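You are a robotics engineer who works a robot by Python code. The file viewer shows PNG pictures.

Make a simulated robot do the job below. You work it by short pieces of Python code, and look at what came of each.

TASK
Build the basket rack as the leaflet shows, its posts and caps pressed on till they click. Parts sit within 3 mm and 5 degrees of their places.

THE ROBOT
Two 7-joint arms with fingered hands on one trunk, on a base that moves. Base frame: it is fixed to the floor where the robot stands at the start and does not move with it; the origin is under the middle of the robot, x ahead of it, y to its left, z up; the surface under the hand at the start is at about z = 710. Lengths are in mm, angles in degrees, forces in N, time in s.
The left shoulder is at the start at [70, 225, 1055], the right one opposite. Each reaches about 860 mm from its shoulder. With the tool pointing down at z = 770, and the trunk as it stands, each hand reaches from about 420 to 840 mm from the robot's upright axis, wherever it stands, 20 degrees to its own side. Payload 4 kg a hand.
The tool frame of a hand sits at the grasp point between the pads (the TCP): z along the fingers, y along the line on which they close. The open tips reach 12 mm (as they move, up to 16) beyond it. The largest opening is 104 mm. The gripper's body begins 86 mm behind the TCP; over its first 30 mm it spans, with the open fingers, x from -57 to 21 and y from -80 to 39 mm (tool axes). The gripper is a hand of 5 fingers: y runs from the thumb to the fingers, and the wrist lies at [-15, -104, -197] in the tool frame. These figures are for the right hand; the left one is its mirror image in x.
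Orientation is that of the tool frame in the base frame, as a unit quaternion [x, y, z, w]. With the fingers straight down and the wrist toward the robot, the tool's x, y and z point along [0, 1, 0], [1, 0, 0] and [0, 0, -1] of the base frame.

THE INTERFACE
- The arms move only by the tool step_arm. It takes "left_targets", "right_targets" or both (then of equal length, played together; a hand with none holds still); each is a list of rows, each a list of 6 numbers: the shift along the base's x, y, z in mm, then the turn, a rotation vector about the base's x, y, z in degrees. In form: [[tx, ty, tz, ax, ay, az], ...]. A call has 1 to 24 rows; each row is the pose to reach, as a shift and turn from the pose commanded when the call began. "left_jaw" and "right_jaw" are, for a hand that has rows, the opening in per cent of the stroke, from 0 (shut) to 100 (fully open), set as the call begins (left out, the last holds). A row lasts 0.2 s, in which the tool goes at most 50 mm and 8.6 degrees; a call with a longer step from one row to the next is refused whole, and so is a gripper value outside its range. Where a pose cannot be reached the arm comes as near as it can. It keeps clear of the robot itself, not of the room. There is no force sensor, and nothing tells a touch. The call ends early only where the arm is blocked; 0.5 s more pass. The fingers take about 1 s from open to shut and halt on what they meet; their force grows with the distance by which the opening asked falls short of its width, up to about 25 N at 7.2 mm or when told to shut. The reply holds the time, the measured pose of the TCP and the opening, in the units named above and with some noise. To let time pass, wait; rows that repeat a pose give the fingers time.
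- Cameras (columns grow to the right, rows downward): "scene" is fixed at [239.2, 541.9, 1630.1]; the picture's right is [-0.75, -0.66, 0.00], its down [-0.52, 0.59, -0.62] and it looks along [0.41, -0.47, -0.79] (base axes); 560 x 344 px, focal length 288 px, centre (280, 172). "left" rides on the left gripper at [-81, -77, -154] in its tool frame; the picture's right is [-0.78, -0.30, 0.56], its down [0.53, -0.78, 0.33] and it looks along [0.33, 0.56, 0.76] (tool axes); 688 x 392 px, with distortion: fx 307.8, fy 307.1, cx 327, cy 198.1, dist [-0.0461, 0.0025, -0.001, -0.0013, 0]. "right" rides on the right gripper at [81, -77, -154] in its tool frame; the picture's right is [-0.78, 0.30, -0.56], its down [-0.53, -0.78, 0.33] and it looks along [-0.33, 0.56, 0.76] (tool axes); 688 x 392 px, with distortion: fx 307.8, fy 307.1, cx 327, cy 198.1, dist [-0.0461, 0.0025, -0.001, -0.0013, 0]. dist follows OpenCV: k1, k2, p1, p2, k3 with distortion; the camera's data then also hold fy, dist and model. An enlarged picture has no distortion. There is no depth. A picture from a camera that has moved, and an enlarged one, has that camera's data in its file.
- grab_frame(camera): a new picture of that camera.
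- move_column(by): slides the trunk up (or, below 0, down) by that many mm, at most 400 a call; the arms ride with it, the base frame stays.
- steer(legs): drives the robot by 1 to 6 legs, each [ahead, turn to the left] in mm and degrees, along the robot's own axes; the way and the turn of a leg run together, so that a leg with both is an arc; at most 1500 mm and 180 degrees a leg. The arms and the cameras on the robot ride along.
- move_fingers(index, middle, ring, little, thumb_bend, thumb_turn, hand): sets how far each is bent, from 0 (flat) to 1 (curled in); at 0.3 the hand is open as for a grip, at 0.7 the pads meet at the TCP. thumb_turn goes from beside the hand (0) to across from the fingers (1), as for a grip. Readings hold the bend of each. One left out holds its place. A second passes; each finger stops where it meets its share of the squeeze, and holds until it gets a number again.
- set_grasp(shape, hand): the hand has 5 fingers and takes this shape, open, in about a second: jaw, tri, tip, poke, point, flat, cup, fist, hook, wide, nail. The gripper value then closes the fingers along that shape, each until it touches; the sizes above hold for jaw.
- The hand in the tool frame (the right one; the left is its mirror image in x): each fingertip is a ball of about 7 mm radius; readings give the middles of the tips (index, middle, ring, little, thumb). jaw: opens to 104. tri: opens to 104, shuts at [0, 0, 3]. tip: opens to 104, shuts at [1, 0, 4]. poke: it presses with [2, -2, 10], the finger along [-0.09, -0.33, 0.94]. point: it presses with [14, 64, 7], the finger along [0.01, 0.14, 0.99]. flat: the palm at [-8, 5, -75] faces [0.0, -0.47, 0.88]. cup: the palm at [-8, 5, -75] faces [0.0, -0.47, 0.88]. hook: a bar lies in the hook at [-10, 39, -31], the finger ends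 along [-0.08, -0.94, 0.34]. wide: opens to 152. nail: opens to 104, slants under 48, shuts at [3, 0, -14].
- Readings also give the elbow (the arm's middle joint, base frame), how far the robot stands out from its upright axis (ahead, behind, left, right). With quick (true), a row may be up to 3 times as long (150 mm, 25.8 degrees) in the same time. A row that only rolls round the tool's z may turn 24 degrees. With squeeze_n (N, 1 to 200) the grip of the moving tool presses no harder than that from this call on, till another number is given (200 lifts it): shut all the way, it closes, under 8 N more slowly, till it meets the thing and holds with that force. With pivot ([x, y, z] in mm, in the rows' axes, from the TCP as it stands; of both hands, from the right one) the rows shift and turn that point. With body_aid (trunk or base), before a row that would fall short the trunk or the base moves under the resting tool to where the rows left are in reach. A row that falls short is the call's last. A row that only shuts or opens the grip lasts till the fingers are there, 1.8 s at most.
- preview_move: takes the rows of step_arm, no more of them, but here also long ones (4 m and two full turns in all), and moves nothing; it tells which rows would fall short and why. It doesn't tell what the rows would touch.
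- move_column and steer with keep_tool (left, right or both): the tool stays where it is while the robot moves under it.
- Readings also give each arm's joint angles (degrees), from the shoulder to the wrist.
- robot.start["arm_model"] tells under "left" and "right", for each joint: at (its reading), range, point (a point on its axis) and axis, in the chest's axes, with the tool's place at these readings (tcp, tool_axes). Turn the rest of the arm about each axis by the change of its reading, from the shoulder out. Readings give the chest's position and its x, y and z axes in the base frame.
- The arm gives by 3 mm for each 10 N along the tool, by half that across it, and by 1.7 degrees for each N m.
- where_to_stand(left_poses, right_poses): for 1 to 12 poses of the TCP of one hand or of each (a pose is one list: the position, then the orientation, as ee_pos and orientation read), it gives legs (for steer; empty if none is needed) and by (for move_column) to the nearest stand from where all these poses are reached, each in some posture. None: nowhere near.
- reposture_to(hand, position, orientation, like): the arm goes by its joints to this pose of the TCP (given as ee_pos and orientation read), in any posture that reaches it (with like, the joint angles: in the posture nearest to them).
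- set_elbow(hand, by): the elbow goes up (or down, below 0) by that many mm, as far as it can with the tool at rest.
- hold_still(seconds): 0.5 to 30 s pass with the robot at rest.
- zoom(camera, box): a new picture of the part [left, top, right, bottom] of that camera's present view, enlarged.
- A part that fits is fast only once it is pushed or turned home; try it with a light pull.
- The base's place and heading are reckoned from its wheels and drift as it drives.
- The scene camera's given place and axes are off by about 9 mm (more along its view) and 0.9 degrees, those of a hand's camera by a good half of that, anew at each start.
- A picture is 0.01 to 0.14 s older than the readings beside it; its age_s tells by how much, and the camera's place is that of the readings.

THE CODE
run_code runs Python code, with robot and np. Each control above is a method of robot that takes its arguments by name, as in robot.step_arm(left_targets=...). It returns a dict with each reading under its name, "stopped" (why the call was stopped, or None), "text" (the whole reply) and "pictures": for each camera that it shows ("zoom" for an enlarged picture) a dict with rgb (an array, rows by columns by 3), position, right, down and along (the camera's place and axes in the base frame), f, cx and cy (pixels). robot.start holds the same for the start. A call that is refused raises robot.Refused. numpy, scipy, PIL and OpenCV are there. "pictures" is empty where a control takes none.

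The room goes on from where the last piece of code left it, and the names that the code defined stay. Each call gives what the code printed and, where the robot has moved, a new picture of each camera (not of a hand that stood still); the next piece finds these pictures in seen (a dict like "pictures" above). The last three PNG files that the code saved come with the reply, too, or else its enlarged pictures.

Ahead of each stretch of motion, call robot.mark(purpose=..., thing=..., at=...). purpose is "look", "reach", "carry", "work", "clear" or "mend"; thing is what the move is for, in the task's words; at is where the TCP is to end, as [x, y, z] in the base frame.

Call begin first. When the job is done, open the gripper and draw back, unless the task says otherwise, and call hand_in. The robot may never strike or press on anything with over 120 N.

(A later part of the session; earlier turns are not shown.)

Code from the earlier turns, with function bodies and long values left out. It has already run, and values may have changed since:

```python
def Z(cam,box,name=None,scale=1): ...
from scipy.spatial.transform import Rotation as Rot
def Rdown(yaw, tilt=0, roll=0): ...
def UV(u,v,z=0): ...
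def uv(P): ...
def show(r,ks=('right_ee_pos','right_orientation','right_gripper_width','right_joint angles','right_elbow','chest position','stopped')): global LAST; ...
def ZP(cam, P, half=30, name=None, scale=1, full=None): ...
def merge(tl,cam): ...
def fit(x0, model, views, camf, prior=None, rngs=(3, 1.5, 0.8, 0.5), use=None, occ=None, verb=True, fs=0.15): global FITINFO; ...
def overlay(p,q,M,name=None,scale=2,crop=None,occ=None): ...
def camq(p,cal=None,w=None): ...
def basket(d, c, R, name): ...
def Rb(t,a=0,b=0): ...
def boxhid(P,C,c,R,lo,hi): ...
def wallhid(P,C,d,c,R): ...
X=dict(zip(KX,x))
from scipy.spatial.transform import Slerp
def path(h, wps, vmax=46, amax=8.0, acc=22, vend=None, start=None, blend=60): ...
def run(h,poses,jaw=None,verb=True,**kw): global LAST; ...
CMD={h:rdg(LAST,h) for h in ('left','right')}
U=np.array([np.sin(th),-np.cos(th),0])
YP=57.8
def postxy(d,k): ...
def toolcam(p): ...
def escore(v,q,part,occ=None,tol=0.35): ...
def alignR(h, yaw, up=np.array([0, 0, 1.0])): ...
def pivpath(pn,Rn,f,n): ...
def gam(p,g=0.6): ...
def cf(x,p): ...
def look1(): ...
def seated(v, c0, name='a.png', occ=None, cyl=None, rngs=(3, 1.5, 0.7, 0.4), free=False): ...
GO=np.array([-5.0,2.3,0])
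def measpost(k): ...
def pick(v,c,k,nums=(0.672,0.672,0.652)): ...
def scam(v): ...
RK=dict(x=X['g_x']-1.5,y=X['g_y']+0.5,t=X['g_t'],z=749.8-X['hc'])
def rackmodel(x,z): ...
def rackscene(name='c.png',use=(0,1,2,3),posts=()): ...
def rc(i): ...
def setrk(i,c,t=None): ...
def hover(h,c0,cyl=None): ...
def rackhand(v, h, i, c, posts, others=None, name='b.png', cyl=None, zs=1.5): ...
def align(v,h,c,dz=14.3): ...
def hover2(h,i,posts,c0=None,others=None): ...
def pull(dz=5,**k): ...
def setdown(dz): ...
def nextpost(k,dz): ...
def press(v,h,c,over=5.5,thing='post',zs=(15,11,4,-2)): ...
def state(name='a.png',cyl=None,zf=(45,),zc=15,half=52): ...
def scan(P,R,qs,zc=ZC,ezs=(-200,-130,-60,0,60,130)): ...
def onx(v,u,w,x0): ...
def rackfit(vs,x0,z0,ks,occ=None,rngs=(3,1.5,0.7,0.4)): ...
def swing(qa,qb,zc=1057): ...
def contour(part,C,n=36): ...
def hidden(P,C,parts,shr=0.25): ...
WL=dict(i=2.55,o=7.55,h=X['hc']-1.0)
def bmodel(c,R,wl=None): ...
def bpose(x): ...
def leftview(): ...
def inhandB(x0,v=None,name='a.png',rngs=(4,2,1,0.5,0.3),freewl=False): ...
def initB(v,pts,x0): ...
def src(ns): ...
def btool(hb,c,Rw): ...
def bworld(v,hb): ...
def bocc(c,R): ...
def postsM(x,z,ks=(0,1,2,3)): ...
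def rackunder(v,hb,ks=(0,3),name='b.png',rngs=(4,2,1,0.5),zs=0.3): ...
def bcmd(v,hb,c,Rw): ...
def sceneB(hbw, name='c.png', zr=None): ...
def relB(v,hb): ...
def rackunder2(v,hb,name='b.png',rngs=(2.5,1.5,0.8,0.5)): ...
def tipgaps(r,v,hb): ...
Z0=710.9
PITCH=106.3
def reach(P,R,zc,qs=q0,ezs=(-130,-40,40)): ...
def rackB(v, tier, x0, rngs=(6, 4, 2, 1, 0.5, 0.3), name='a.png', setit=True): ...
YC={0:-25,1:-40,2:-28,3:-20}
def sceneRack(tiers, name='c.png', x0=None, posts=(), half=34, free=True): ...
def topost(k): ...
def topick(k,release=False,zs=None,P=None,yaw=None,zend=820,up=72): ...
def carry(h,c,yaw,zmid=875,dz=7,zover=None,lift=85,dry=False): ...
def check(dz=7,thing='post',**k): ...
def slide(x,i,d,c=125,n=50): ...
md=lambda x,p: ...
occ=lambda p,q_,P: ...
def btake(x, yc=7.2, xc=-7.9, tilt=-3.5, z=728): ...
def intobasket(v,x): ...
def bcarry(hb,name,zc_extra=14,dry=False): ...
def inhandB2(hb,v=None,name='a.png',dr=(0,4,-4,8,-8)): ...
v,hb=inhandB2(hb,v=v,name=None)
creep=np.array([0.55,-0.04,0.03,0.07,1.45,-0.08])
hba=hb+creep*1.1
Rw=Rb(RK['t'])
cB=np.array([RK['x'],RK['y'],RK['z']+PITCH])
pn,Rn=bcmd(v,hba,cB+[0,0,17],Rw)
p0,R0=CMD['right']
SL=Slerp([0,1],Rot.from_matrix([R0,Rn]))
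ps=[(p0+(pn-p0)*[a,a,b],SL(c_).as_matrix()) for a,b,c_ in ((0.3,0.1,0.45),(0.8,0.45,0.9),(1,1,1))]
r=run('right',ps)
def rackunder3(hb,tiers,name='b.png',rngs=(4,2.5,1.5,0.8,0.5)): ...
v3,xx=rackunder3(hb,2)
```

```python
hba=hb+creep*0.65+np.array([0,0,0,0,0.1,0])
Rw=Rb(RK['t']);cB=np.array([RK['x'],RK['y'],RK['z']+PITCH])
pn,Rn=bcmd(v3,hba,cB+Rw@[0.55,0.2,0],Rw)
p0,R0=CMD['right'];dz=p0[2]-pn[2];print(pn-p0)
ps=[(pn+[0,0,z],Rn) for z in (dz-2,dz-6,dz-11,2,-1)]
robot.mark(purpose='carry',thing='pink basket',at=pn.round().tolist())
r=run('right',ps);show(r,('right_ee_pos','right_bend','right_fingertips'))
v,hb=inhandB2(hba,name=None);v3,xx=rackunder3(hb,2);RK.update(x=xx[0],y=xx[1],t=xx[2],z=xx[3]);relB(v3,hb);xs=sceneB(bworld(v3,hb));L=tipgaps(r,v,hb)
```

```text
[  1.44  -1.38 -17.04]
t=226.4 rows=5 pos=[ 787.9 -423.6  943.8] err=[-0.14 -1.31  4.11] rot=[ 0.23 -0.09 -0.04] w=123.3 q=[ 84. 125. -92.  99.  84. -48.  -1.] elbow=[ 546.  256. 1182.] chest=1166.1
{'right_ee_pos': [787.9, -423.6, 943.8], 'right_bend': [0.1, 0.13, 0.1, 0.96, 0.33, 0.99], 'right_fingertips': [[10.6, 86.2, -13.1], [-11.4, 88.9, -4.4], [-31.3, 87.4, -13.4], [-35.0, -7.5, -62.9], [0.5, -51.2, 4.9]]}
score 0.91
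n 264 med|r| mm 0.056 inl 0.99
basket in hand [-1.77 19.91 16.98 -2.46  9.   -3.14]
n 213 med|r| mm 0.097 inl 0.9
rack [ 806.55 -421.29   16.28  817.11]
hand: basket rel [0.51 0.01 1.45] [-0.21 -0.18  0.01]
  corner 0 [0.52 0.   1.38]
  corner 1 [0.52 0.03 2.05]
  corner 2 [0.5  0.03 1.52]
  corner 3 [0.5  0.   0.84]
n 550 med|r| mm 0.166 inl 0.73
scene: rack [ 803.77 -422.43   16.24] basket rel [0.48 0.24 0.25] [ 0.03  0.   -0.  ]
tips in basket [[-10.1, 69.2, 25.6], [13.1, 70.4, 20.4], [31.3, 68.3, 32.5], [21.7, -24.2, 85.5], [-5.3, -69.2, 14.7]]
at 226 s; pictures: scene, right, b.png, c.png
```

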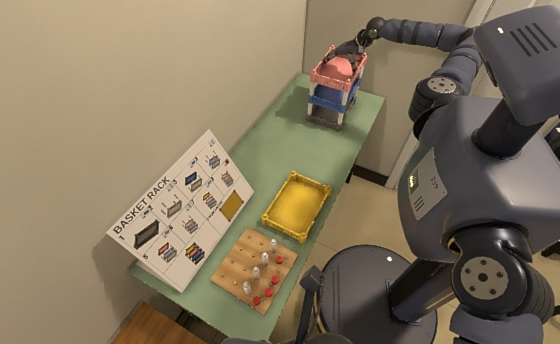

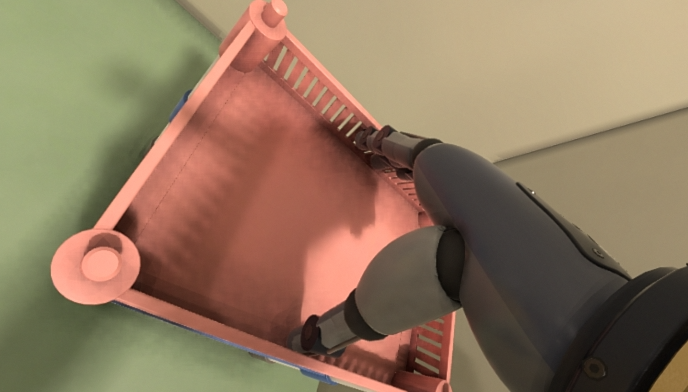

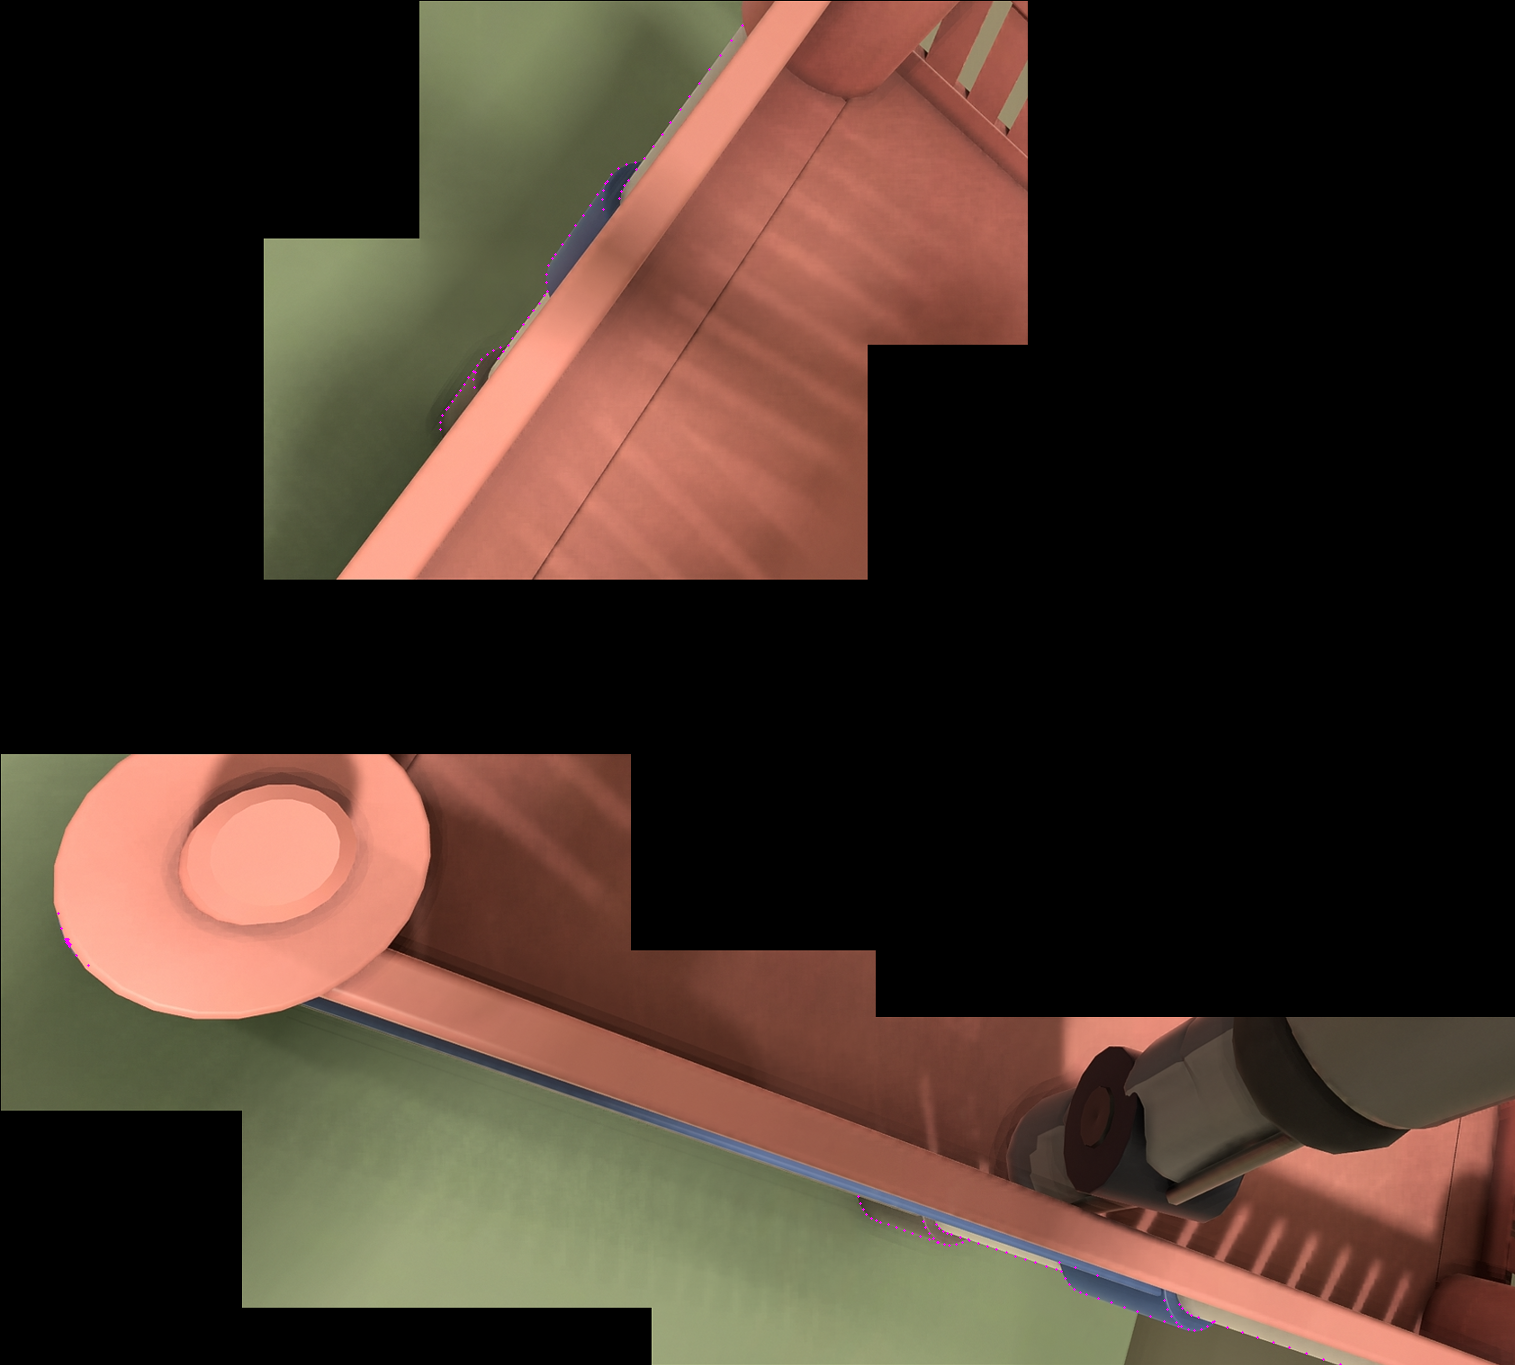

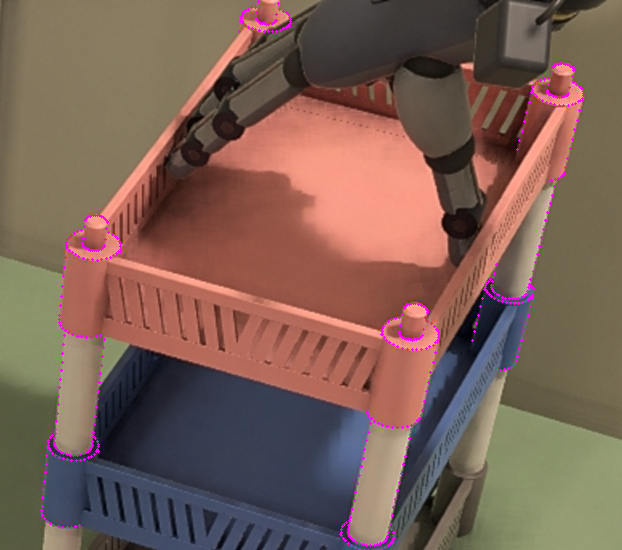

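```python
def bpress(r,v,hb,name,over=10.5):
    L=tipgaps(r,v,hb);p0,R0=CMD['right'];Rw=Rb(RK['t']);T=np.array(r['right_fingertips'])
    j=int(np.argmin(L[:3,2]));ang=np.degrees((L[j,2]-L[4,2])/(L[j,1]-L[4,1]))
    Rn=Rot.from_rotvec(-np.radians(ang)*Rw[:,0]).as_matrix()@R0;mid=(T[4]+T[j])/2
    ez=r['right_ee_pos'][2]-p0[2]
    dz=(L[4,2]+L[j,2])/2-8.5-ez+over
    pn=p0+R0@mid-[0,0,dz]-Rn@mid;print('ang',ang,'dz',dz)
    robot.mark(purpose='work',thing=name,at=pn.round().tolist())
    r=run('right',pivpath(pn+[0,0,8],Rn,mid,2)+[(pn+[0,0,3.5],Rn),(pn,Rn)]);show(r,('right_ee_pos','right_bend','right_fingertips'))
    return r,hb+np.array([0,0,-((L[4,2]+L[j,2])/2-7),-ang,0,0])
r,hba=bpress(r,v,hb,'pink basket')
v,hb=inhandB2(hba,name='a.png');xs=sceneB(bworld(v,hb));L=tipgaps(r,v,hb)
```

```text
tips in basket [[-10.1, 69.2, 25.6], [13.1, 70.4, 20.4], [31.3, 68.3, 32.5], [21.7, -24.2, 85.5], [-5.3, -69.2, 14.7]]
ang 2.330359297598608 dz 15.43293383872772
t=227.5 rows=4 pos=[ 789.1 -421.5  931. ] err=[1.04 0.78 5.99] rot=[-0.05 -0.71  0.01] w=122.5 q=[ 84. 123. -93.  98.  83. -48.  -1.] elbow=[ 548.  265. 1185.] chest=1166.9
{'right_ee_pos': [789.1, -421.5, 931.0], 'right_bend': [0.1, 0.14, 0.1, 0.96, 0.33, 0.99], 'right_fingertips': [[8.3, 85.6, -12.1], [-11.4, 86.7, -4.8], [-30.3, 86.4, -14.2], [-35.0, -7.5, -62.9], [-1.0, -51.7, 4.1]]}
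score 0.81
n 210 med|r| mm 0.059 inl 1.0
basket in hand [-4.23 19.15  6.85 -4.72  9.53 -2.96]
n 554 med|r| mm 0.168 inl 0.76
scene: rack [ 803.78 -422.38   16.24] basket rel [0.86 0.28 0.01] [ 0. -0. -0.]
tips in basket [[-8.6, 69.4, 11.8], [12.0, 69.0, 7.8], [29.1, 68.6, 20.2], [20.3, -20.8, 76.2], [-4.8, -69.1, 8.0]]
at 227 s; pictures: scene, right, a.png, c.png
```

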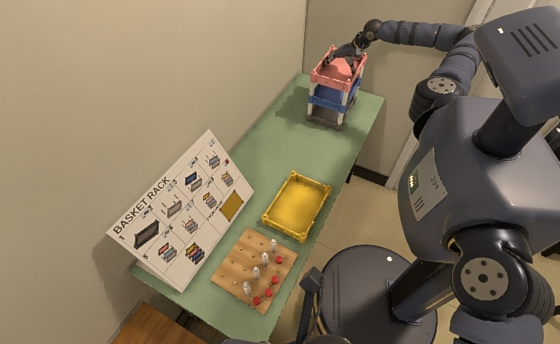

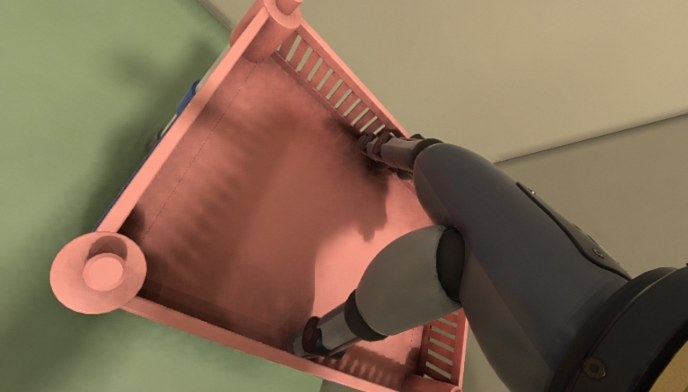

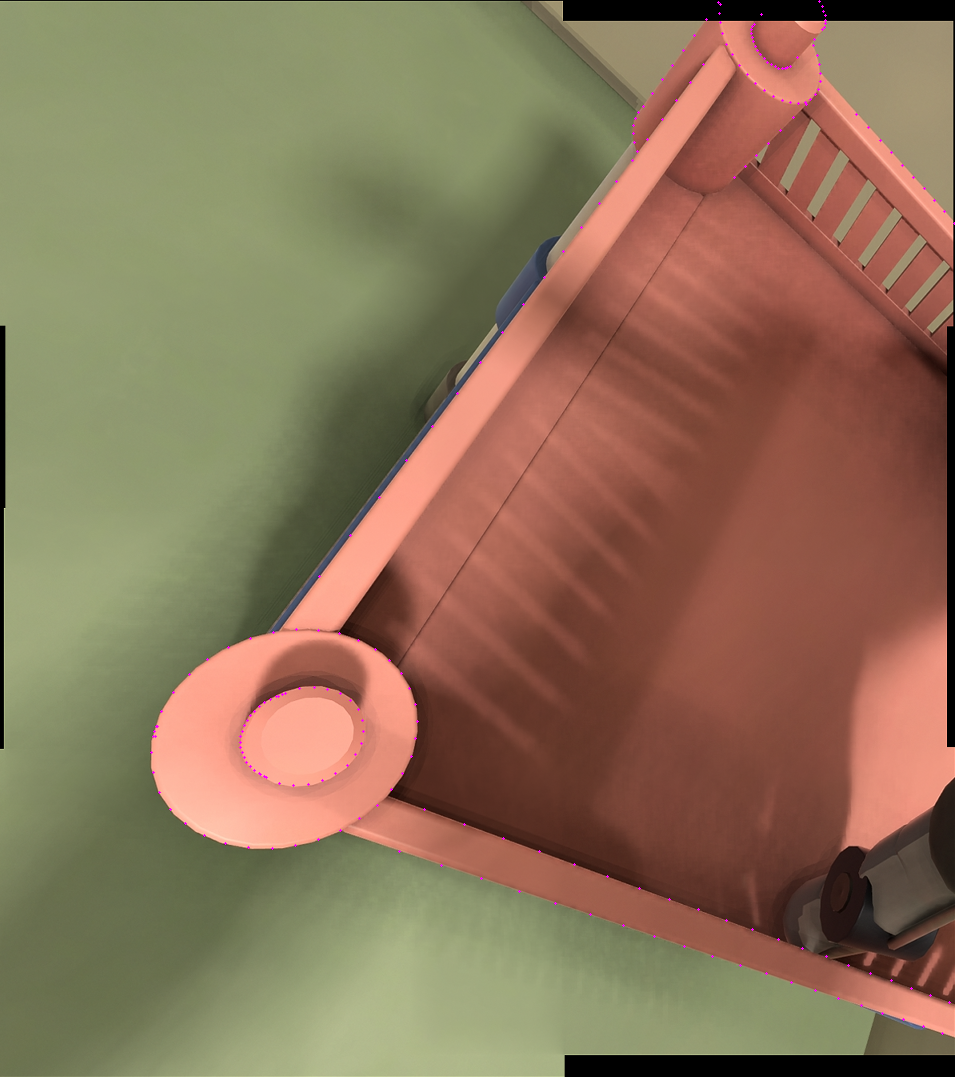

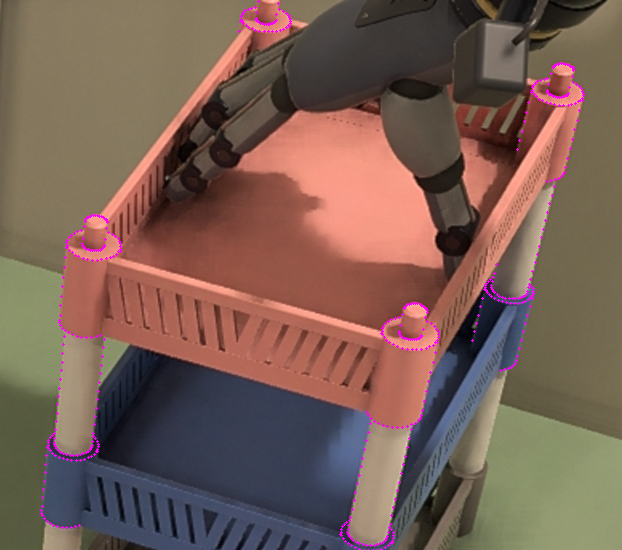

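```python
p0,R0=CMD['right']
robot.mark(purpose='work',thing='pink basket',at=(p0+[0,0,-5]).round().tolist())
r=run('right',[(p0+[0,0,-5],R0)]);show(r,('right_ee_pos','right_bend','right_fingertips'))
xs=sceneB(bworld(v,hb),name=None)
robot.mark(purpose='work',thing='pink basket',at=(p0+[0,0,10]).round().tolist())
r=run('right',[(p0+[0,0,z],R0) for z in (3,8,10)]);show(r,('right_ee_pos','right_bend','right_fingertips'))
v,hb=inhandB2(hb+[0,0,1,0,0,0],name=None);xs=sceneB(bworld(v,hb));L=tipgaps(r,v,hb)
```

```text
t=228.1 rows=1 pos=[ 787.9 -421.4  932. ] err=[-0.16  0.88 11.99] rot=[-0.18 -1.07 -0.28] w=123.6 q=[ 83. 123. -94.  98.  83. -47.  -0.] elbow=[ 548.  265. 1185.] chest=1167.4
{'right_ee_pos': [787.9, -421.4, 932.0], 'right_bend': [0.11, 0.13, 0.1, 0.96, 0.33, 1.0], 'right_fingertips': [[13.1, 84.7, -14.1], [-11.5, 87.6, -4.0], [-31.7, 85.9, -13.4], [-35.0, -7.5, -62.9], [-1.5, -52.5, 3.6]]}
n 548 med|r| mm 0.169 inl 0.74
scene: rack [ 803.79 -422.43   16.25] basket rel [ 1.02  0.29 -0.08] [ 0.01 -0.    0.01]
t=229.2 rows=3 pos=[ 787.3 -422.6  935.9] err=[-0.76 -0.32  0.89] rot=[ 0.06 -0.21 -0.04] w=122.7 q=[ 83. 124. -92.  98.  84. -49.  -1.] elbow=[ 548.  262. 1185.] chest=1166.8
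{'right_ee_pos': [787.3, -422.6, 935.9], 'right_bend': [0.11, 0.14, 0.1, 0.96, 0.33, 0.98], 'right_fingertips': [[7.7, 84.1, -12.1], [-11.5, 87.6, -4.0], [-31.7, 85.9, -13.4], [-35.0, -7.5, -62.9], [0.9, -52.6, 3.9]]}
score 0.84
n 206 med|r| mm 0.067 inl 1.0
basket in hand [-2.16 19.03  9.17 -4.54  9.3  -3.1 ]
n 568 med|r| mm 0.176 inl 0.75
scene: rack [ 802.91 -423.24   16.16] basket rel [ 0.33 -0.34  1.05] [-0.75 -0.01  0.09]
tips in basket [[-6.3, 68.1, 14.9], [14.2, 70.0, 9.8], [32.5, 68.1, 22.5], [22.2, -20.9, 78.6], [-5.2, -69.7, 10.4]]
at 229 s; pictures: scene, right, c.png
```

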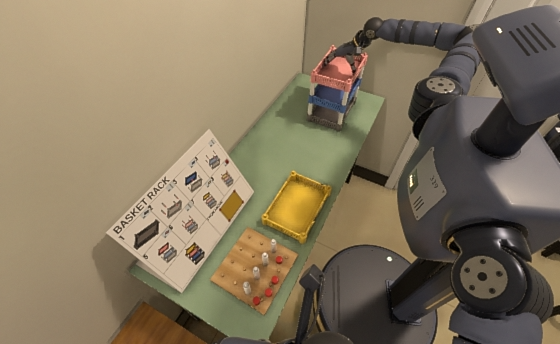

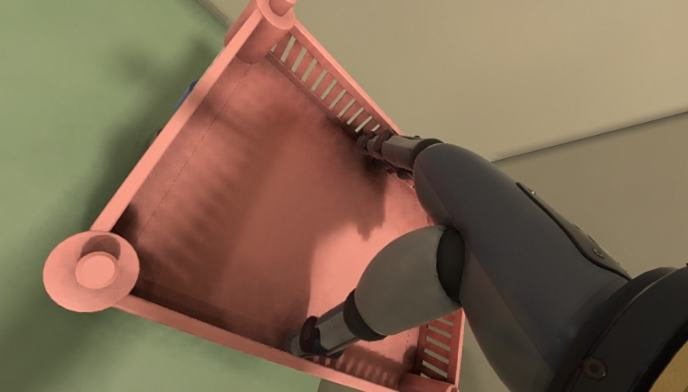

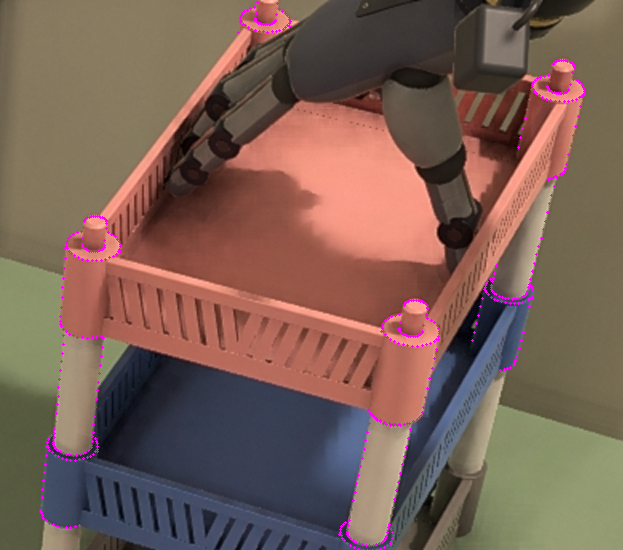

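```python
def brelease(name,up=50):
    p0,R0=CMD['right'];Rw=Rb(RK['t'])
    robot.mark(purpose='clear',thing=name,at=(p0+[0,0,up]).round().tolist())
    r=robot.move_fingers(thumb_bend=0.40,hand='right');show(r,('time_s','right_bend','right_fingertips'))
    return r
r=brelease('pink basket')
v,hb=inhandB2(hb,name=None);xs=sceneB(bworld(v,hb));L=tipgaps(r,v,hb)
```

```text
{'time_s': 230.1, 'right_bend': [0.1, 0.13, 0.1, 0.96, 0.33, 1.0], 'right_fingertips': [[3.6, 84.7, -13.0], [-11.5, 86.0, -1.6], [-31.3, 87.9, -13.0], [-35.0, -7.5, -62.9], [2.8, -45.9, 2.0]]}
score 0.82
n 204 med|r| mm 0.068 inl 0.99
basket in hand [-2.48 20.45 10.42 -5.44  9.39 -2.22]
n 552 med|r| mm 0.145 inl 0.79
scene: rack [ 803.58 -422.96   15.97] basket rel [ 0.65  0.03 -0.12] [ 0.01 -0.02 -0.3 ]
tips in basket [[-3.9, 67.5, 16.5], [12.9, 67.2, 7.7], [30.7, 69.6, 22.0], [21.9, -20.5, 80.3], [-6.7, -63.9, 13.8]]
at 230 s; pictures: scene, right, c.png
```

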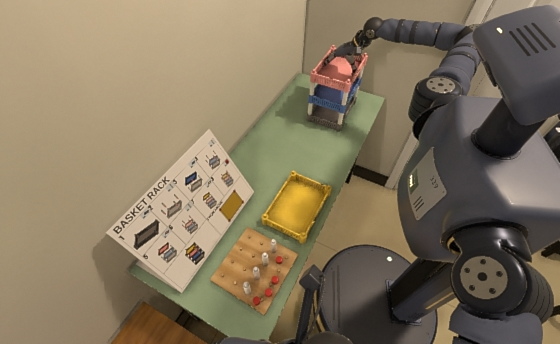

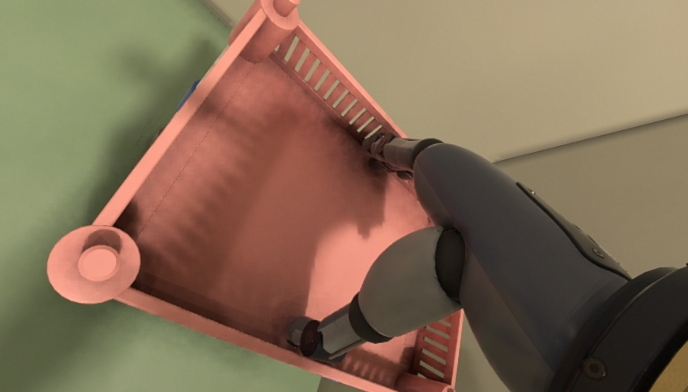

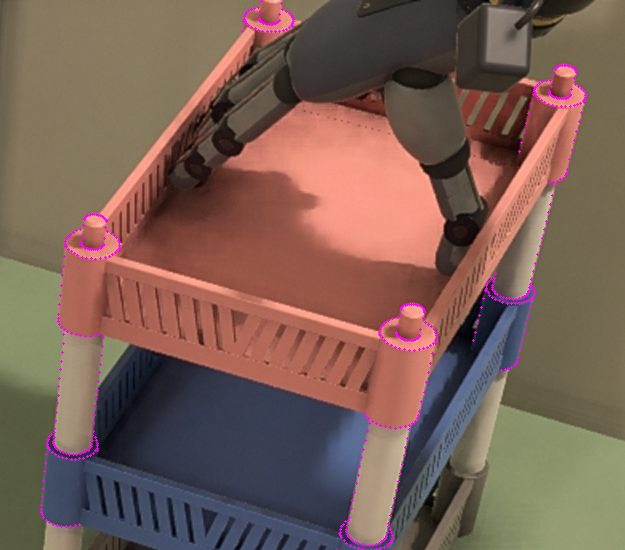

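```python
p0,R0=CMD['right'];Rw=Rb(RK['t'])
r=run('right',[(p0+Rw@[0,-2.5,12],R0),(p0+Rw@[0,-2.5,32],R0)])
xs=sceneB(bworld(v,hb),name=None)
RK.update(x=xs[0]+1.5,y=xs[1]+1,t=xs[2],z=Z0+2*106.0)
k=(2,0)
def topick(k,release=False,zs=None,P=None,yaw=None,zend=820,up=72,hold=True,vmid=700):
    P=np.r_[postxy(X,k),0] if P is None else np.r_[P[:2],0];p0,R0=CMD['right'];Rn=Rdown(YP if yaw is None else yaw)
    wps=([(p0+[0,0,up],R0,22)] if release else [])
    zs=zs or max(p0[2]+(up-12 if release else 15),870)
    wps+=[(UV(330,vmid,zs),None,170),(P+[8,-35,zend+30]-Rn@GO,None,40),(P+[0,0,zend]-Rn@GO,Rn)]
    ps=path('right',wps,vmax=49.5,acc=25,vend=25)
    return ([(p0,R0)] if release and hold else [])+ps
ps=topick(k,release=True,up=42,hold=False,zs=1005)
print(len(ps),[uv(p_).round().tolist() for p_,R_ in ps])
robot.mark(purpose='reach',thing='post',at=[*postxy(X,k).round(),770])
r=run('right',ps,jaw=36)
v,c=measpost(k);print(c,c-np.r_[postxy(X,k),X['zb']])
p=ZP('scene',[RK['x'],RK['y'],Z0+180],45,'b.png',1.5)
```

```text
t=231.0 rows=2 pos=[ 786.9 -422.6  966.8] err=[ 1.24  0.39 -0.21] rot=[-0.14  0.09 -0.06] w=125.6 q=[ 82. 124. -86.  99.  86. -54.  -2.] elbow=[ 552.  259. 1193.] chest=1166.9
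n 543 med|r| mm 0.171 inl 0.72
scene: rack [ 805.53 -422.2    16.2 ] basket rel [ 0.18 -0.39  0.06] [ 0.04 -0.02  0.02]
21 [[607.0, 654.0, 992.0], [568.0, 660.0, 1008.0], [519.0, 668.0, 1008.0], [471.0, 676.0, 1007.0], [422.0, 683.0, 1005.0], [374.0, 686.0, 1001.0], [325.0, 685.0, 995.0], [277.0, 682.0, 987.0], [229.0, 676.0, 977.0], [182.0, 668.0, 966.0], [136.0, 658.0, 954.0], [89.0, 648.0, 942.0], [43.0, 637.0, 930.0], [-4.0, 627.0, 918.0], [-50.0, 617.0, 906.0], [-96.0, 607.0, 893.0], [-143.0, 597.0, 881.0], [-189.0, 587.0, 869.0], [-236.0, 577.0, 857.0], [-279.0, 572.0, 835.0], [-299.0, 572.0, 820.0]]
t=235.7 rows=21 pos=[476.7 433.8 820.7] err=[-1.47  0.69  0.7 ] rot=[-0.02 -0.47  0.15] w=36.8 q=[ 67.  -1. -90.  83.  33. -73.  70.] elbow=[  83.  576. 1037.] chest=1163.3
n 148 med|r| mm 0.078 inl 0.97
[484.15 431.21 719.49] [ 0.52 -1.18  0.38]
at 236 s; pictures: scene, right, a.png, b.png
```

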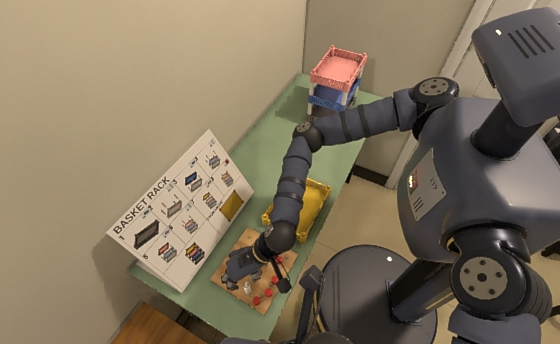

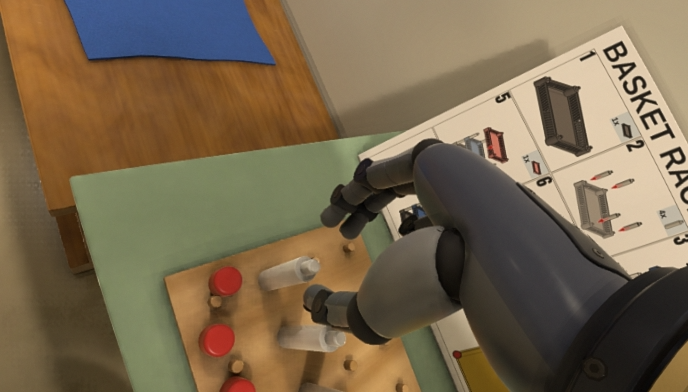

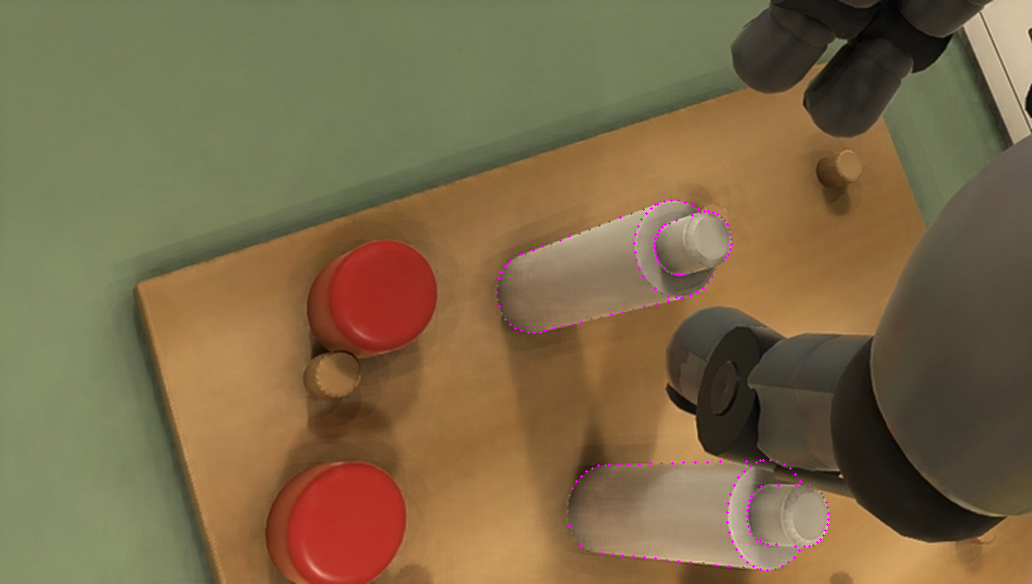

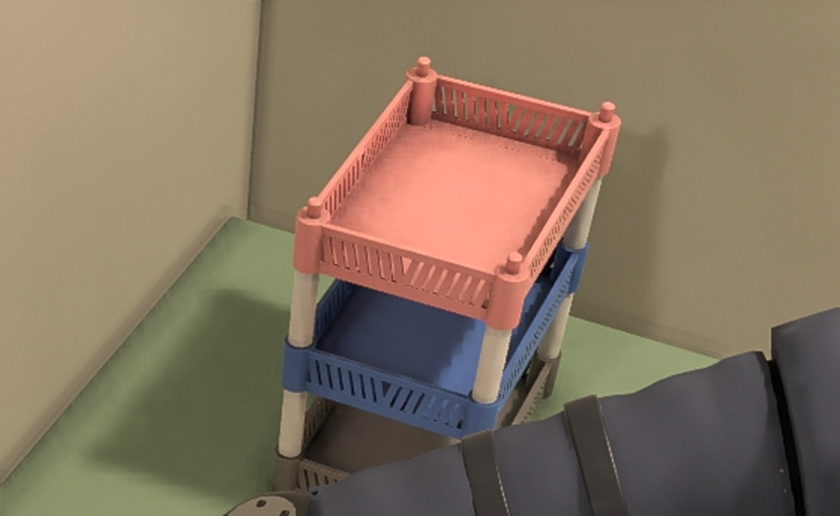

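```python
xs=sceneRack(2,free=False,name=None,half=42);RK.update(x=xs[0]+1.5,y=xs[1]+1,t=xs[2])
robot.mark(purpose='reach',thing='post',at=(c+[0,0,51]).round().tolist())
pick(v,c,k)
i=2;H0=np.array([-6.3,2,51,0.3,0.5])
ps=carry(H0,rc(i)+[0,0,1],YC[i],zmid=1050,dz=10,lift=85,zover=18,dry=True)
print([uv(p_).round().tolist() for p_,R_ in ps])
```

```text
n 747 med|r| mm 0.256 inl 0.55
scene rack x,y,t,tilts,dz,gaps [ 805.41 -422.12   16.2     0.01    0.01   -0.01    0.19    0.21]
t=236.6 rows=3 pos=[478.6 432.  770.7] err=[0.61 0.88 0.49] rot=[ 0.12 -0.23  0.04] w=36.8 q=[ 63.  -1. -93.  79.  29. -67.  71.] elbow=[  85.  573. 1012.] chest=1165.7
{'time_s': 237.9, 'right_fingertips': [[5.8, 9.6, 5.0], [-11.0, 9.7, 3.6], [-24.5, -6.9, -54.4], [-35.0, -7.5, -62.9], [1.4, -17.3, 2.9]], 'right_bend': [0.67, 0.67, 0.95, 0.96, 0.64, 1.0], 'right_gripper_width': 12.3}
25
[[-297.0, 571.0, 795.0], [-295.0, 572.0, 843.0], [-259.0, 583.0, 869.0], [-215.0, 597.0, 885.0], [-172.0, 610.0, 901.0], [-128.0, 624.0, 917.0], [-85.0, 637.0, 934.0], [-41.0, 651.0, 950.0], [2.0, 664.0, 966.0], [46.0, 678.0, 982.0], [90.0, 691.0, 997.0], [135.0, 702.0, 1011.0], [180.0, 713.0, 1023.0], [227.0, 722.0, 1032.0], [274.0, 729.0, 1040.0], [321.0, 735.0, 1046.0], [369.0, 740.0, 1050.0], [418.0, 743.0, 1052.0], [466.0, 745.0, 1052.0], [514.0, 747.0, 1053.0], [562.0, 749.0, 1053.0], [611.0, 751.0, 1054.0], [659.0, 752.0, 1054.0], [698.0, 753.0, 1044.0], [711.0, 753.0, 1037.0]]
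at 238 s; pictures: scene, right, 1007_zoom.png
```

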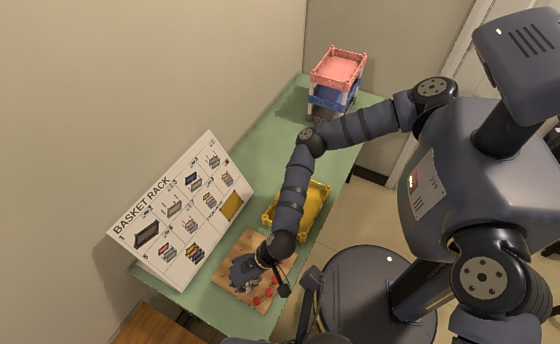

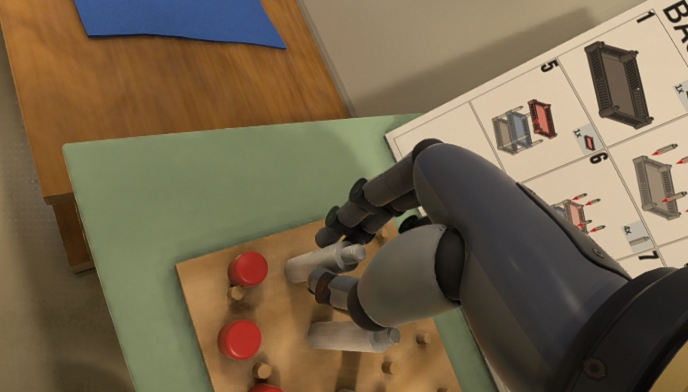

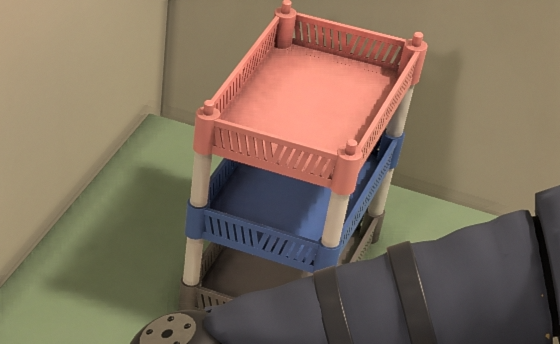

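```python
def carry(h,c,yaw,zmid=875,dz=7,zover=None,lift=85,dry=False,vmid=735):
    R=alignR(h,yaw);tgt=c+[0,0,X['hg']+dz]-R@h[:3];p0,R0=CMD['right']
    wps=([(p0+[0,0,lift],R0,25)] if lift else [])+[(UV(230,vmid,zmid),None,200),(tgt-U*30+[0,0,zover or 25],None,40),(tgt,R)]
    ps=path('right',wps,vmax=49.5,acc=25,vend=16)
    if len(ps)>24: ps=path('right',wps,vmax=49.8,acc=30,vend=32)
    print(len(ps))
    if dry: return ps
    r=run('right',ps);print(r['right_fingertips']);return r
ps=carry(H0,rc(i)+[0,0,1],YC[i],zmid=1040,dz=10,lift=92,zover=18,dry=True)
print([uv(p_).round().tolist() for p_,R_ in ps[:5]+ps[-6:]])
robot.mark(purpose='carry',thing='post',at=(rc(i)+[0,0,73]).round().tolist())
r=run('right',ps);print(r['right_fingertips'])
v,h,c1=hover2(H0,i,[])
```

```text
24
[[-297.0, 571.0, 800.0], [-295.0, 572.0, 849.0], [-258.0, 583.0, 875.0], [-213.0, 597.0, 890.0], [-168.0, 611.0, 905.0], [486.0, 745.0, 1048.0], [535.0, 747.0, 1050.0], [584.0, 749.0, 1052.0], [634.0, 751.0, 1053.0], [682.0, 753.0, 1049.0], [711.0, 753.0, 1037.0]]
t=243.3 rows=24 pos=[ 907.3 -498.7 1036.1] err=[-1.12 -0.18 -0.63] rot=[-0.32 -0.26  0.1 ] w=11.5 q=[ 76. 104. -69.  65.  73. -64.  29.] elbow=[ 544.  379. 1188.] chest=1166.1
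[[6.6, 11.8, 5.5], [-11.2, 12.5, 4.3], [-24.5, -6.9, -54.4], [-35.0, -7.5, -62.9], [0.0, -13.9, 2.9]]
inhand [(0.88, array([-5.11,  0.35, 51.09, -0.07,  2.69])), (0.88, array([-5.11,  0.35, 51.08, -0.07,  2.69])), (0.88, array([-5.11,  0.36, 51.1 , -0.07,  2.69]))]
column [(0.49, array([ 907.13, -505.69,  963.35])), (0.48, array([ 907.13, -505.69,  963.33]))]
rack [2] 0.48 [ 806.34 -421.74   16.16  963.37] corner [ 907.13 -505.68  963.37] foot-col [ 0.22  2.39 22.1 ]
axis [ 0.03 -0.02  1.  ]
at 243 s; pictures: scene, right, b.png
```

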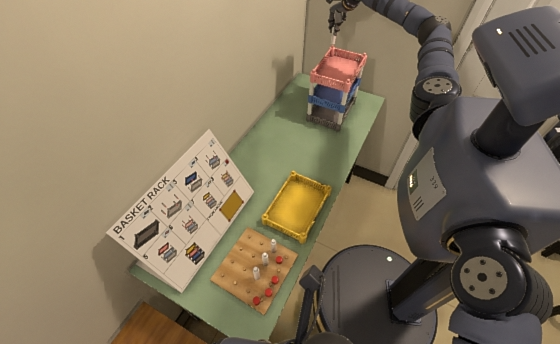

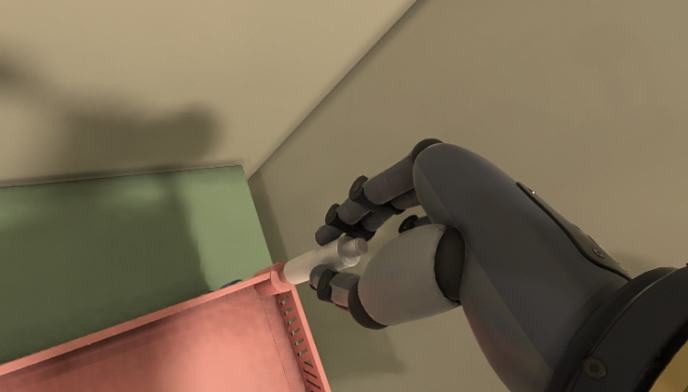

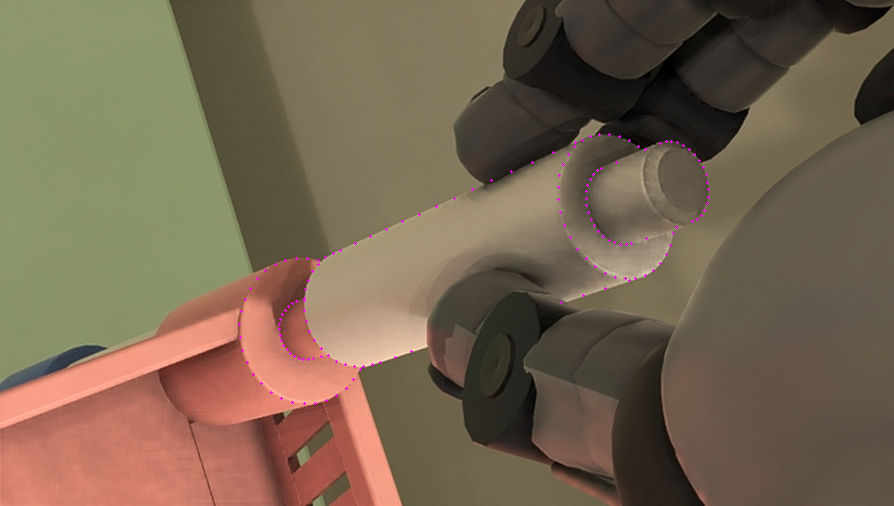

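```python
press(v,h,c1,zs=(17,14.5,11,4,-2))
v,h2,g=state(zf=(45,49))
if g<1.0: v,h2,g=check(7.5,zf=(45,49),name='b.png')
```

```text
t=245.0 rows=6 pos=[ 906.5 -499.9 1011.8] err=[-0.26  0.05  2.75] rot=[-0.06 -0.2   0.16] w=10.9 q=[ 75. 106. -75.  68.  73. -58.  33.] elbow=[ 547.  362. 1191.] chest=1164.4
[[6.6, 11.8, 5.5], [-11.2, 12.5, 4.3], [-24.5, -6.9, -54.4], [-35.0, -7.5, -62.9], [0.0, -13.9, 2.9]]
gap 0.73 scores 0.83 0.87 inhand [-5.23  0.52 48.69 -0.04  2.81] foot [ 906.39 -506.23  964.54] axis [ 0. -0.  1.]
t=245.8 rows=2 pos=[ 906.8 -499.2 1015.8] err=[ 0.04  0.75 -0.75] rot=[-0.03  0.21 -0.  ] w=11.0 q=[ 75. 106. -74.  68.  73. -59.  32.] elbow=[ 547.  362. 1191.] chest=1165.0
[[6.6, 11.8, 5.5], [-11.2, 12.5, 4.3], [-24.5, -6.9, -54.4], [-35.0, -7.5, -62.9], [0.0, -13.9, 2.9]]
gap 0.74 scores 0.85 0.87 inhand [-5.1   0.93 49.74 -0.23  2.08] foot [ 906.67 -506.6   966.22] axis [-0. -0.  1.]
at 246 s; pictures: scene, right, a.png, b.png
```

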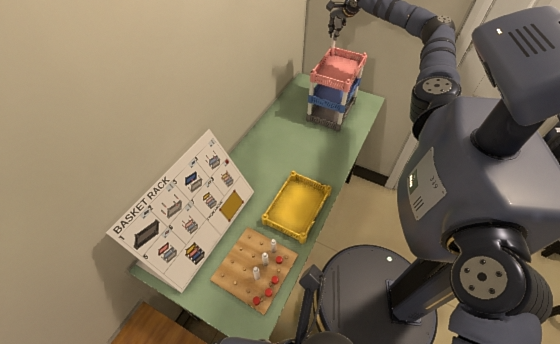

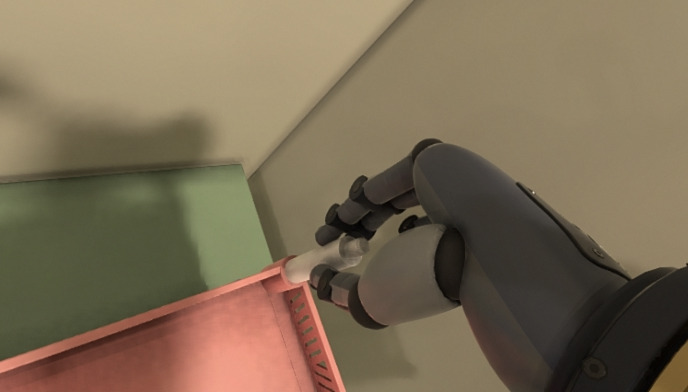

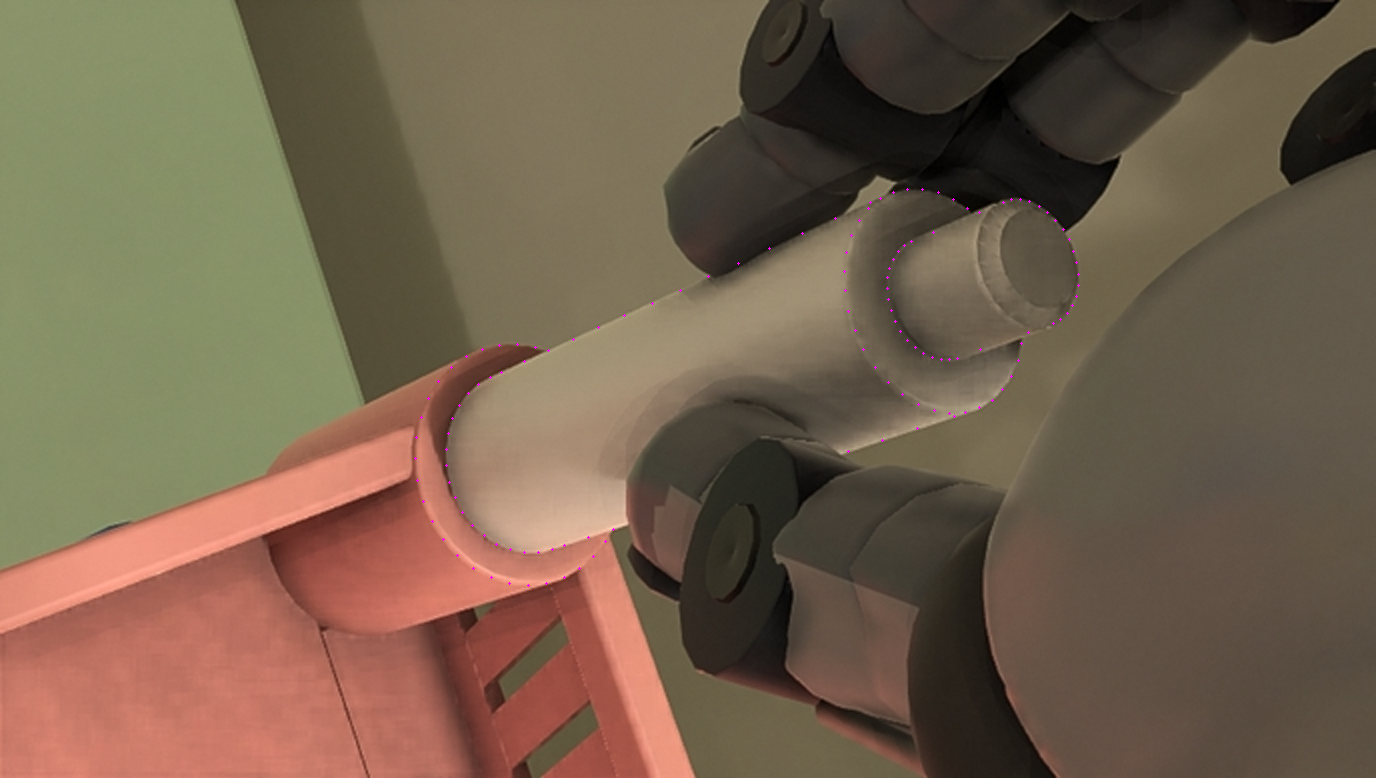

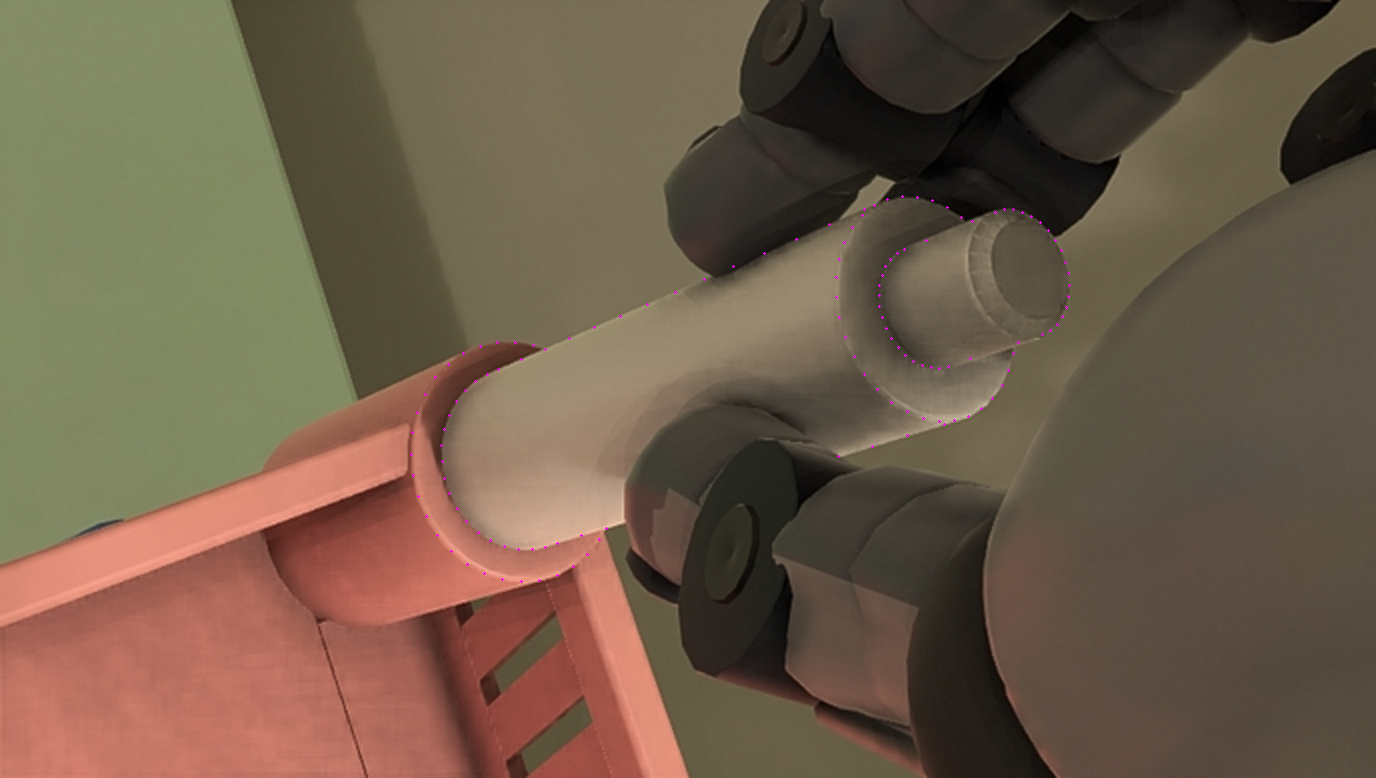

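```python
def topick(k,release=False,zs=None,P=None,yaw=None,zend=820,up=72,hold=True,vmid=715,umid=330):
    P=np.r_[postxy(X,k),0] if P is None else np.r_[P[:2],0];p0,R0=CMD['right'];Rn=Rdown(YP if yaw is None else yaw)
    wps=([(p0+[0,0,up],R0,22)] if release else [])
    zs=zs or max(p0[2]+(up-12 if release else 15),870)
    wps+=[(UV(umid,vmid,zs),None,170),(P+[8,-35,zend+30]-Rn@GO,None,40),(P+[0,0,zend]-Rn@GO,Rn)]
    ps=path('right',wps,vmax=49.5,acc=25,vend=25)
    if len(ps)>23: ps=path('right',wps,vmax=49.8,acc=30,vend=35)
    return ([(p0,R0)] if release and hold else [])+ps
def topost(k,**kw):
    robot.mark(purpose='reach',thing='post',at=[*postxy(X,k).round(),770])
    ps=topick(k,release=True,**kw);print(len(ps),[uv(p_).round().tolist() for p_,R_ in ps[:5]])
    if len(ps)>24: run('right',ps[:1],jaw=36);r=run('right',ps[1:])
    else: r=run('right',ps,jaw=36)
    v,c=measpost(k);print(c,c-np.r_[postxy(X,k),X['zb']]);return v,c
setdown(4.5)
k=(2,1);v,c=topost(k)
xs=sceneRack(2,posts=(2,),free=False,half=48)
```

```text
t=246.3 rows=1 pos=[ 906.6 -500.6 1014. ] err=[-0.16 -0.65  1.95] rot=[-0.07  0.06  0.1 ] w=11.0 q=[ 75. 106. -74.  68.  73. -58.  33.] elbow=[ 547.  362. 1191.] chest=1165.1
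24 [[712.0, 751.0, 1012.0], [712.0, 751.0, 1042.0], [697.0, 750.0, 1083.0], [649.0, 745.0, 1082.0], [600.0, 741.0, 1081.0]]
t=251.5 rows=24 pos=[488.4 385.  820.9] err=[-0.83  0.94  0.9 ] rot=[ 0.05 -0.25  0.15] w=38.1 q=[ 65.   8. -89.  96.  30. -76.  71.] elbow=[ 130.  592. 1029.] chest=1164.9
n 149 med|r| mm 0.076 inl 0.93
[494.55 382.26 719.72] [-0.14 -1.08  0.61]
n 739 med|r| mm 0.31 inl 0.49
scene rack x,y,t,tilts,dz,gaps [ 805.04 -421.33   16.17    0.      0.01   -0.01    1.02    0.57]
at 251 s; pictures: scene, right, a.png, c.png
```

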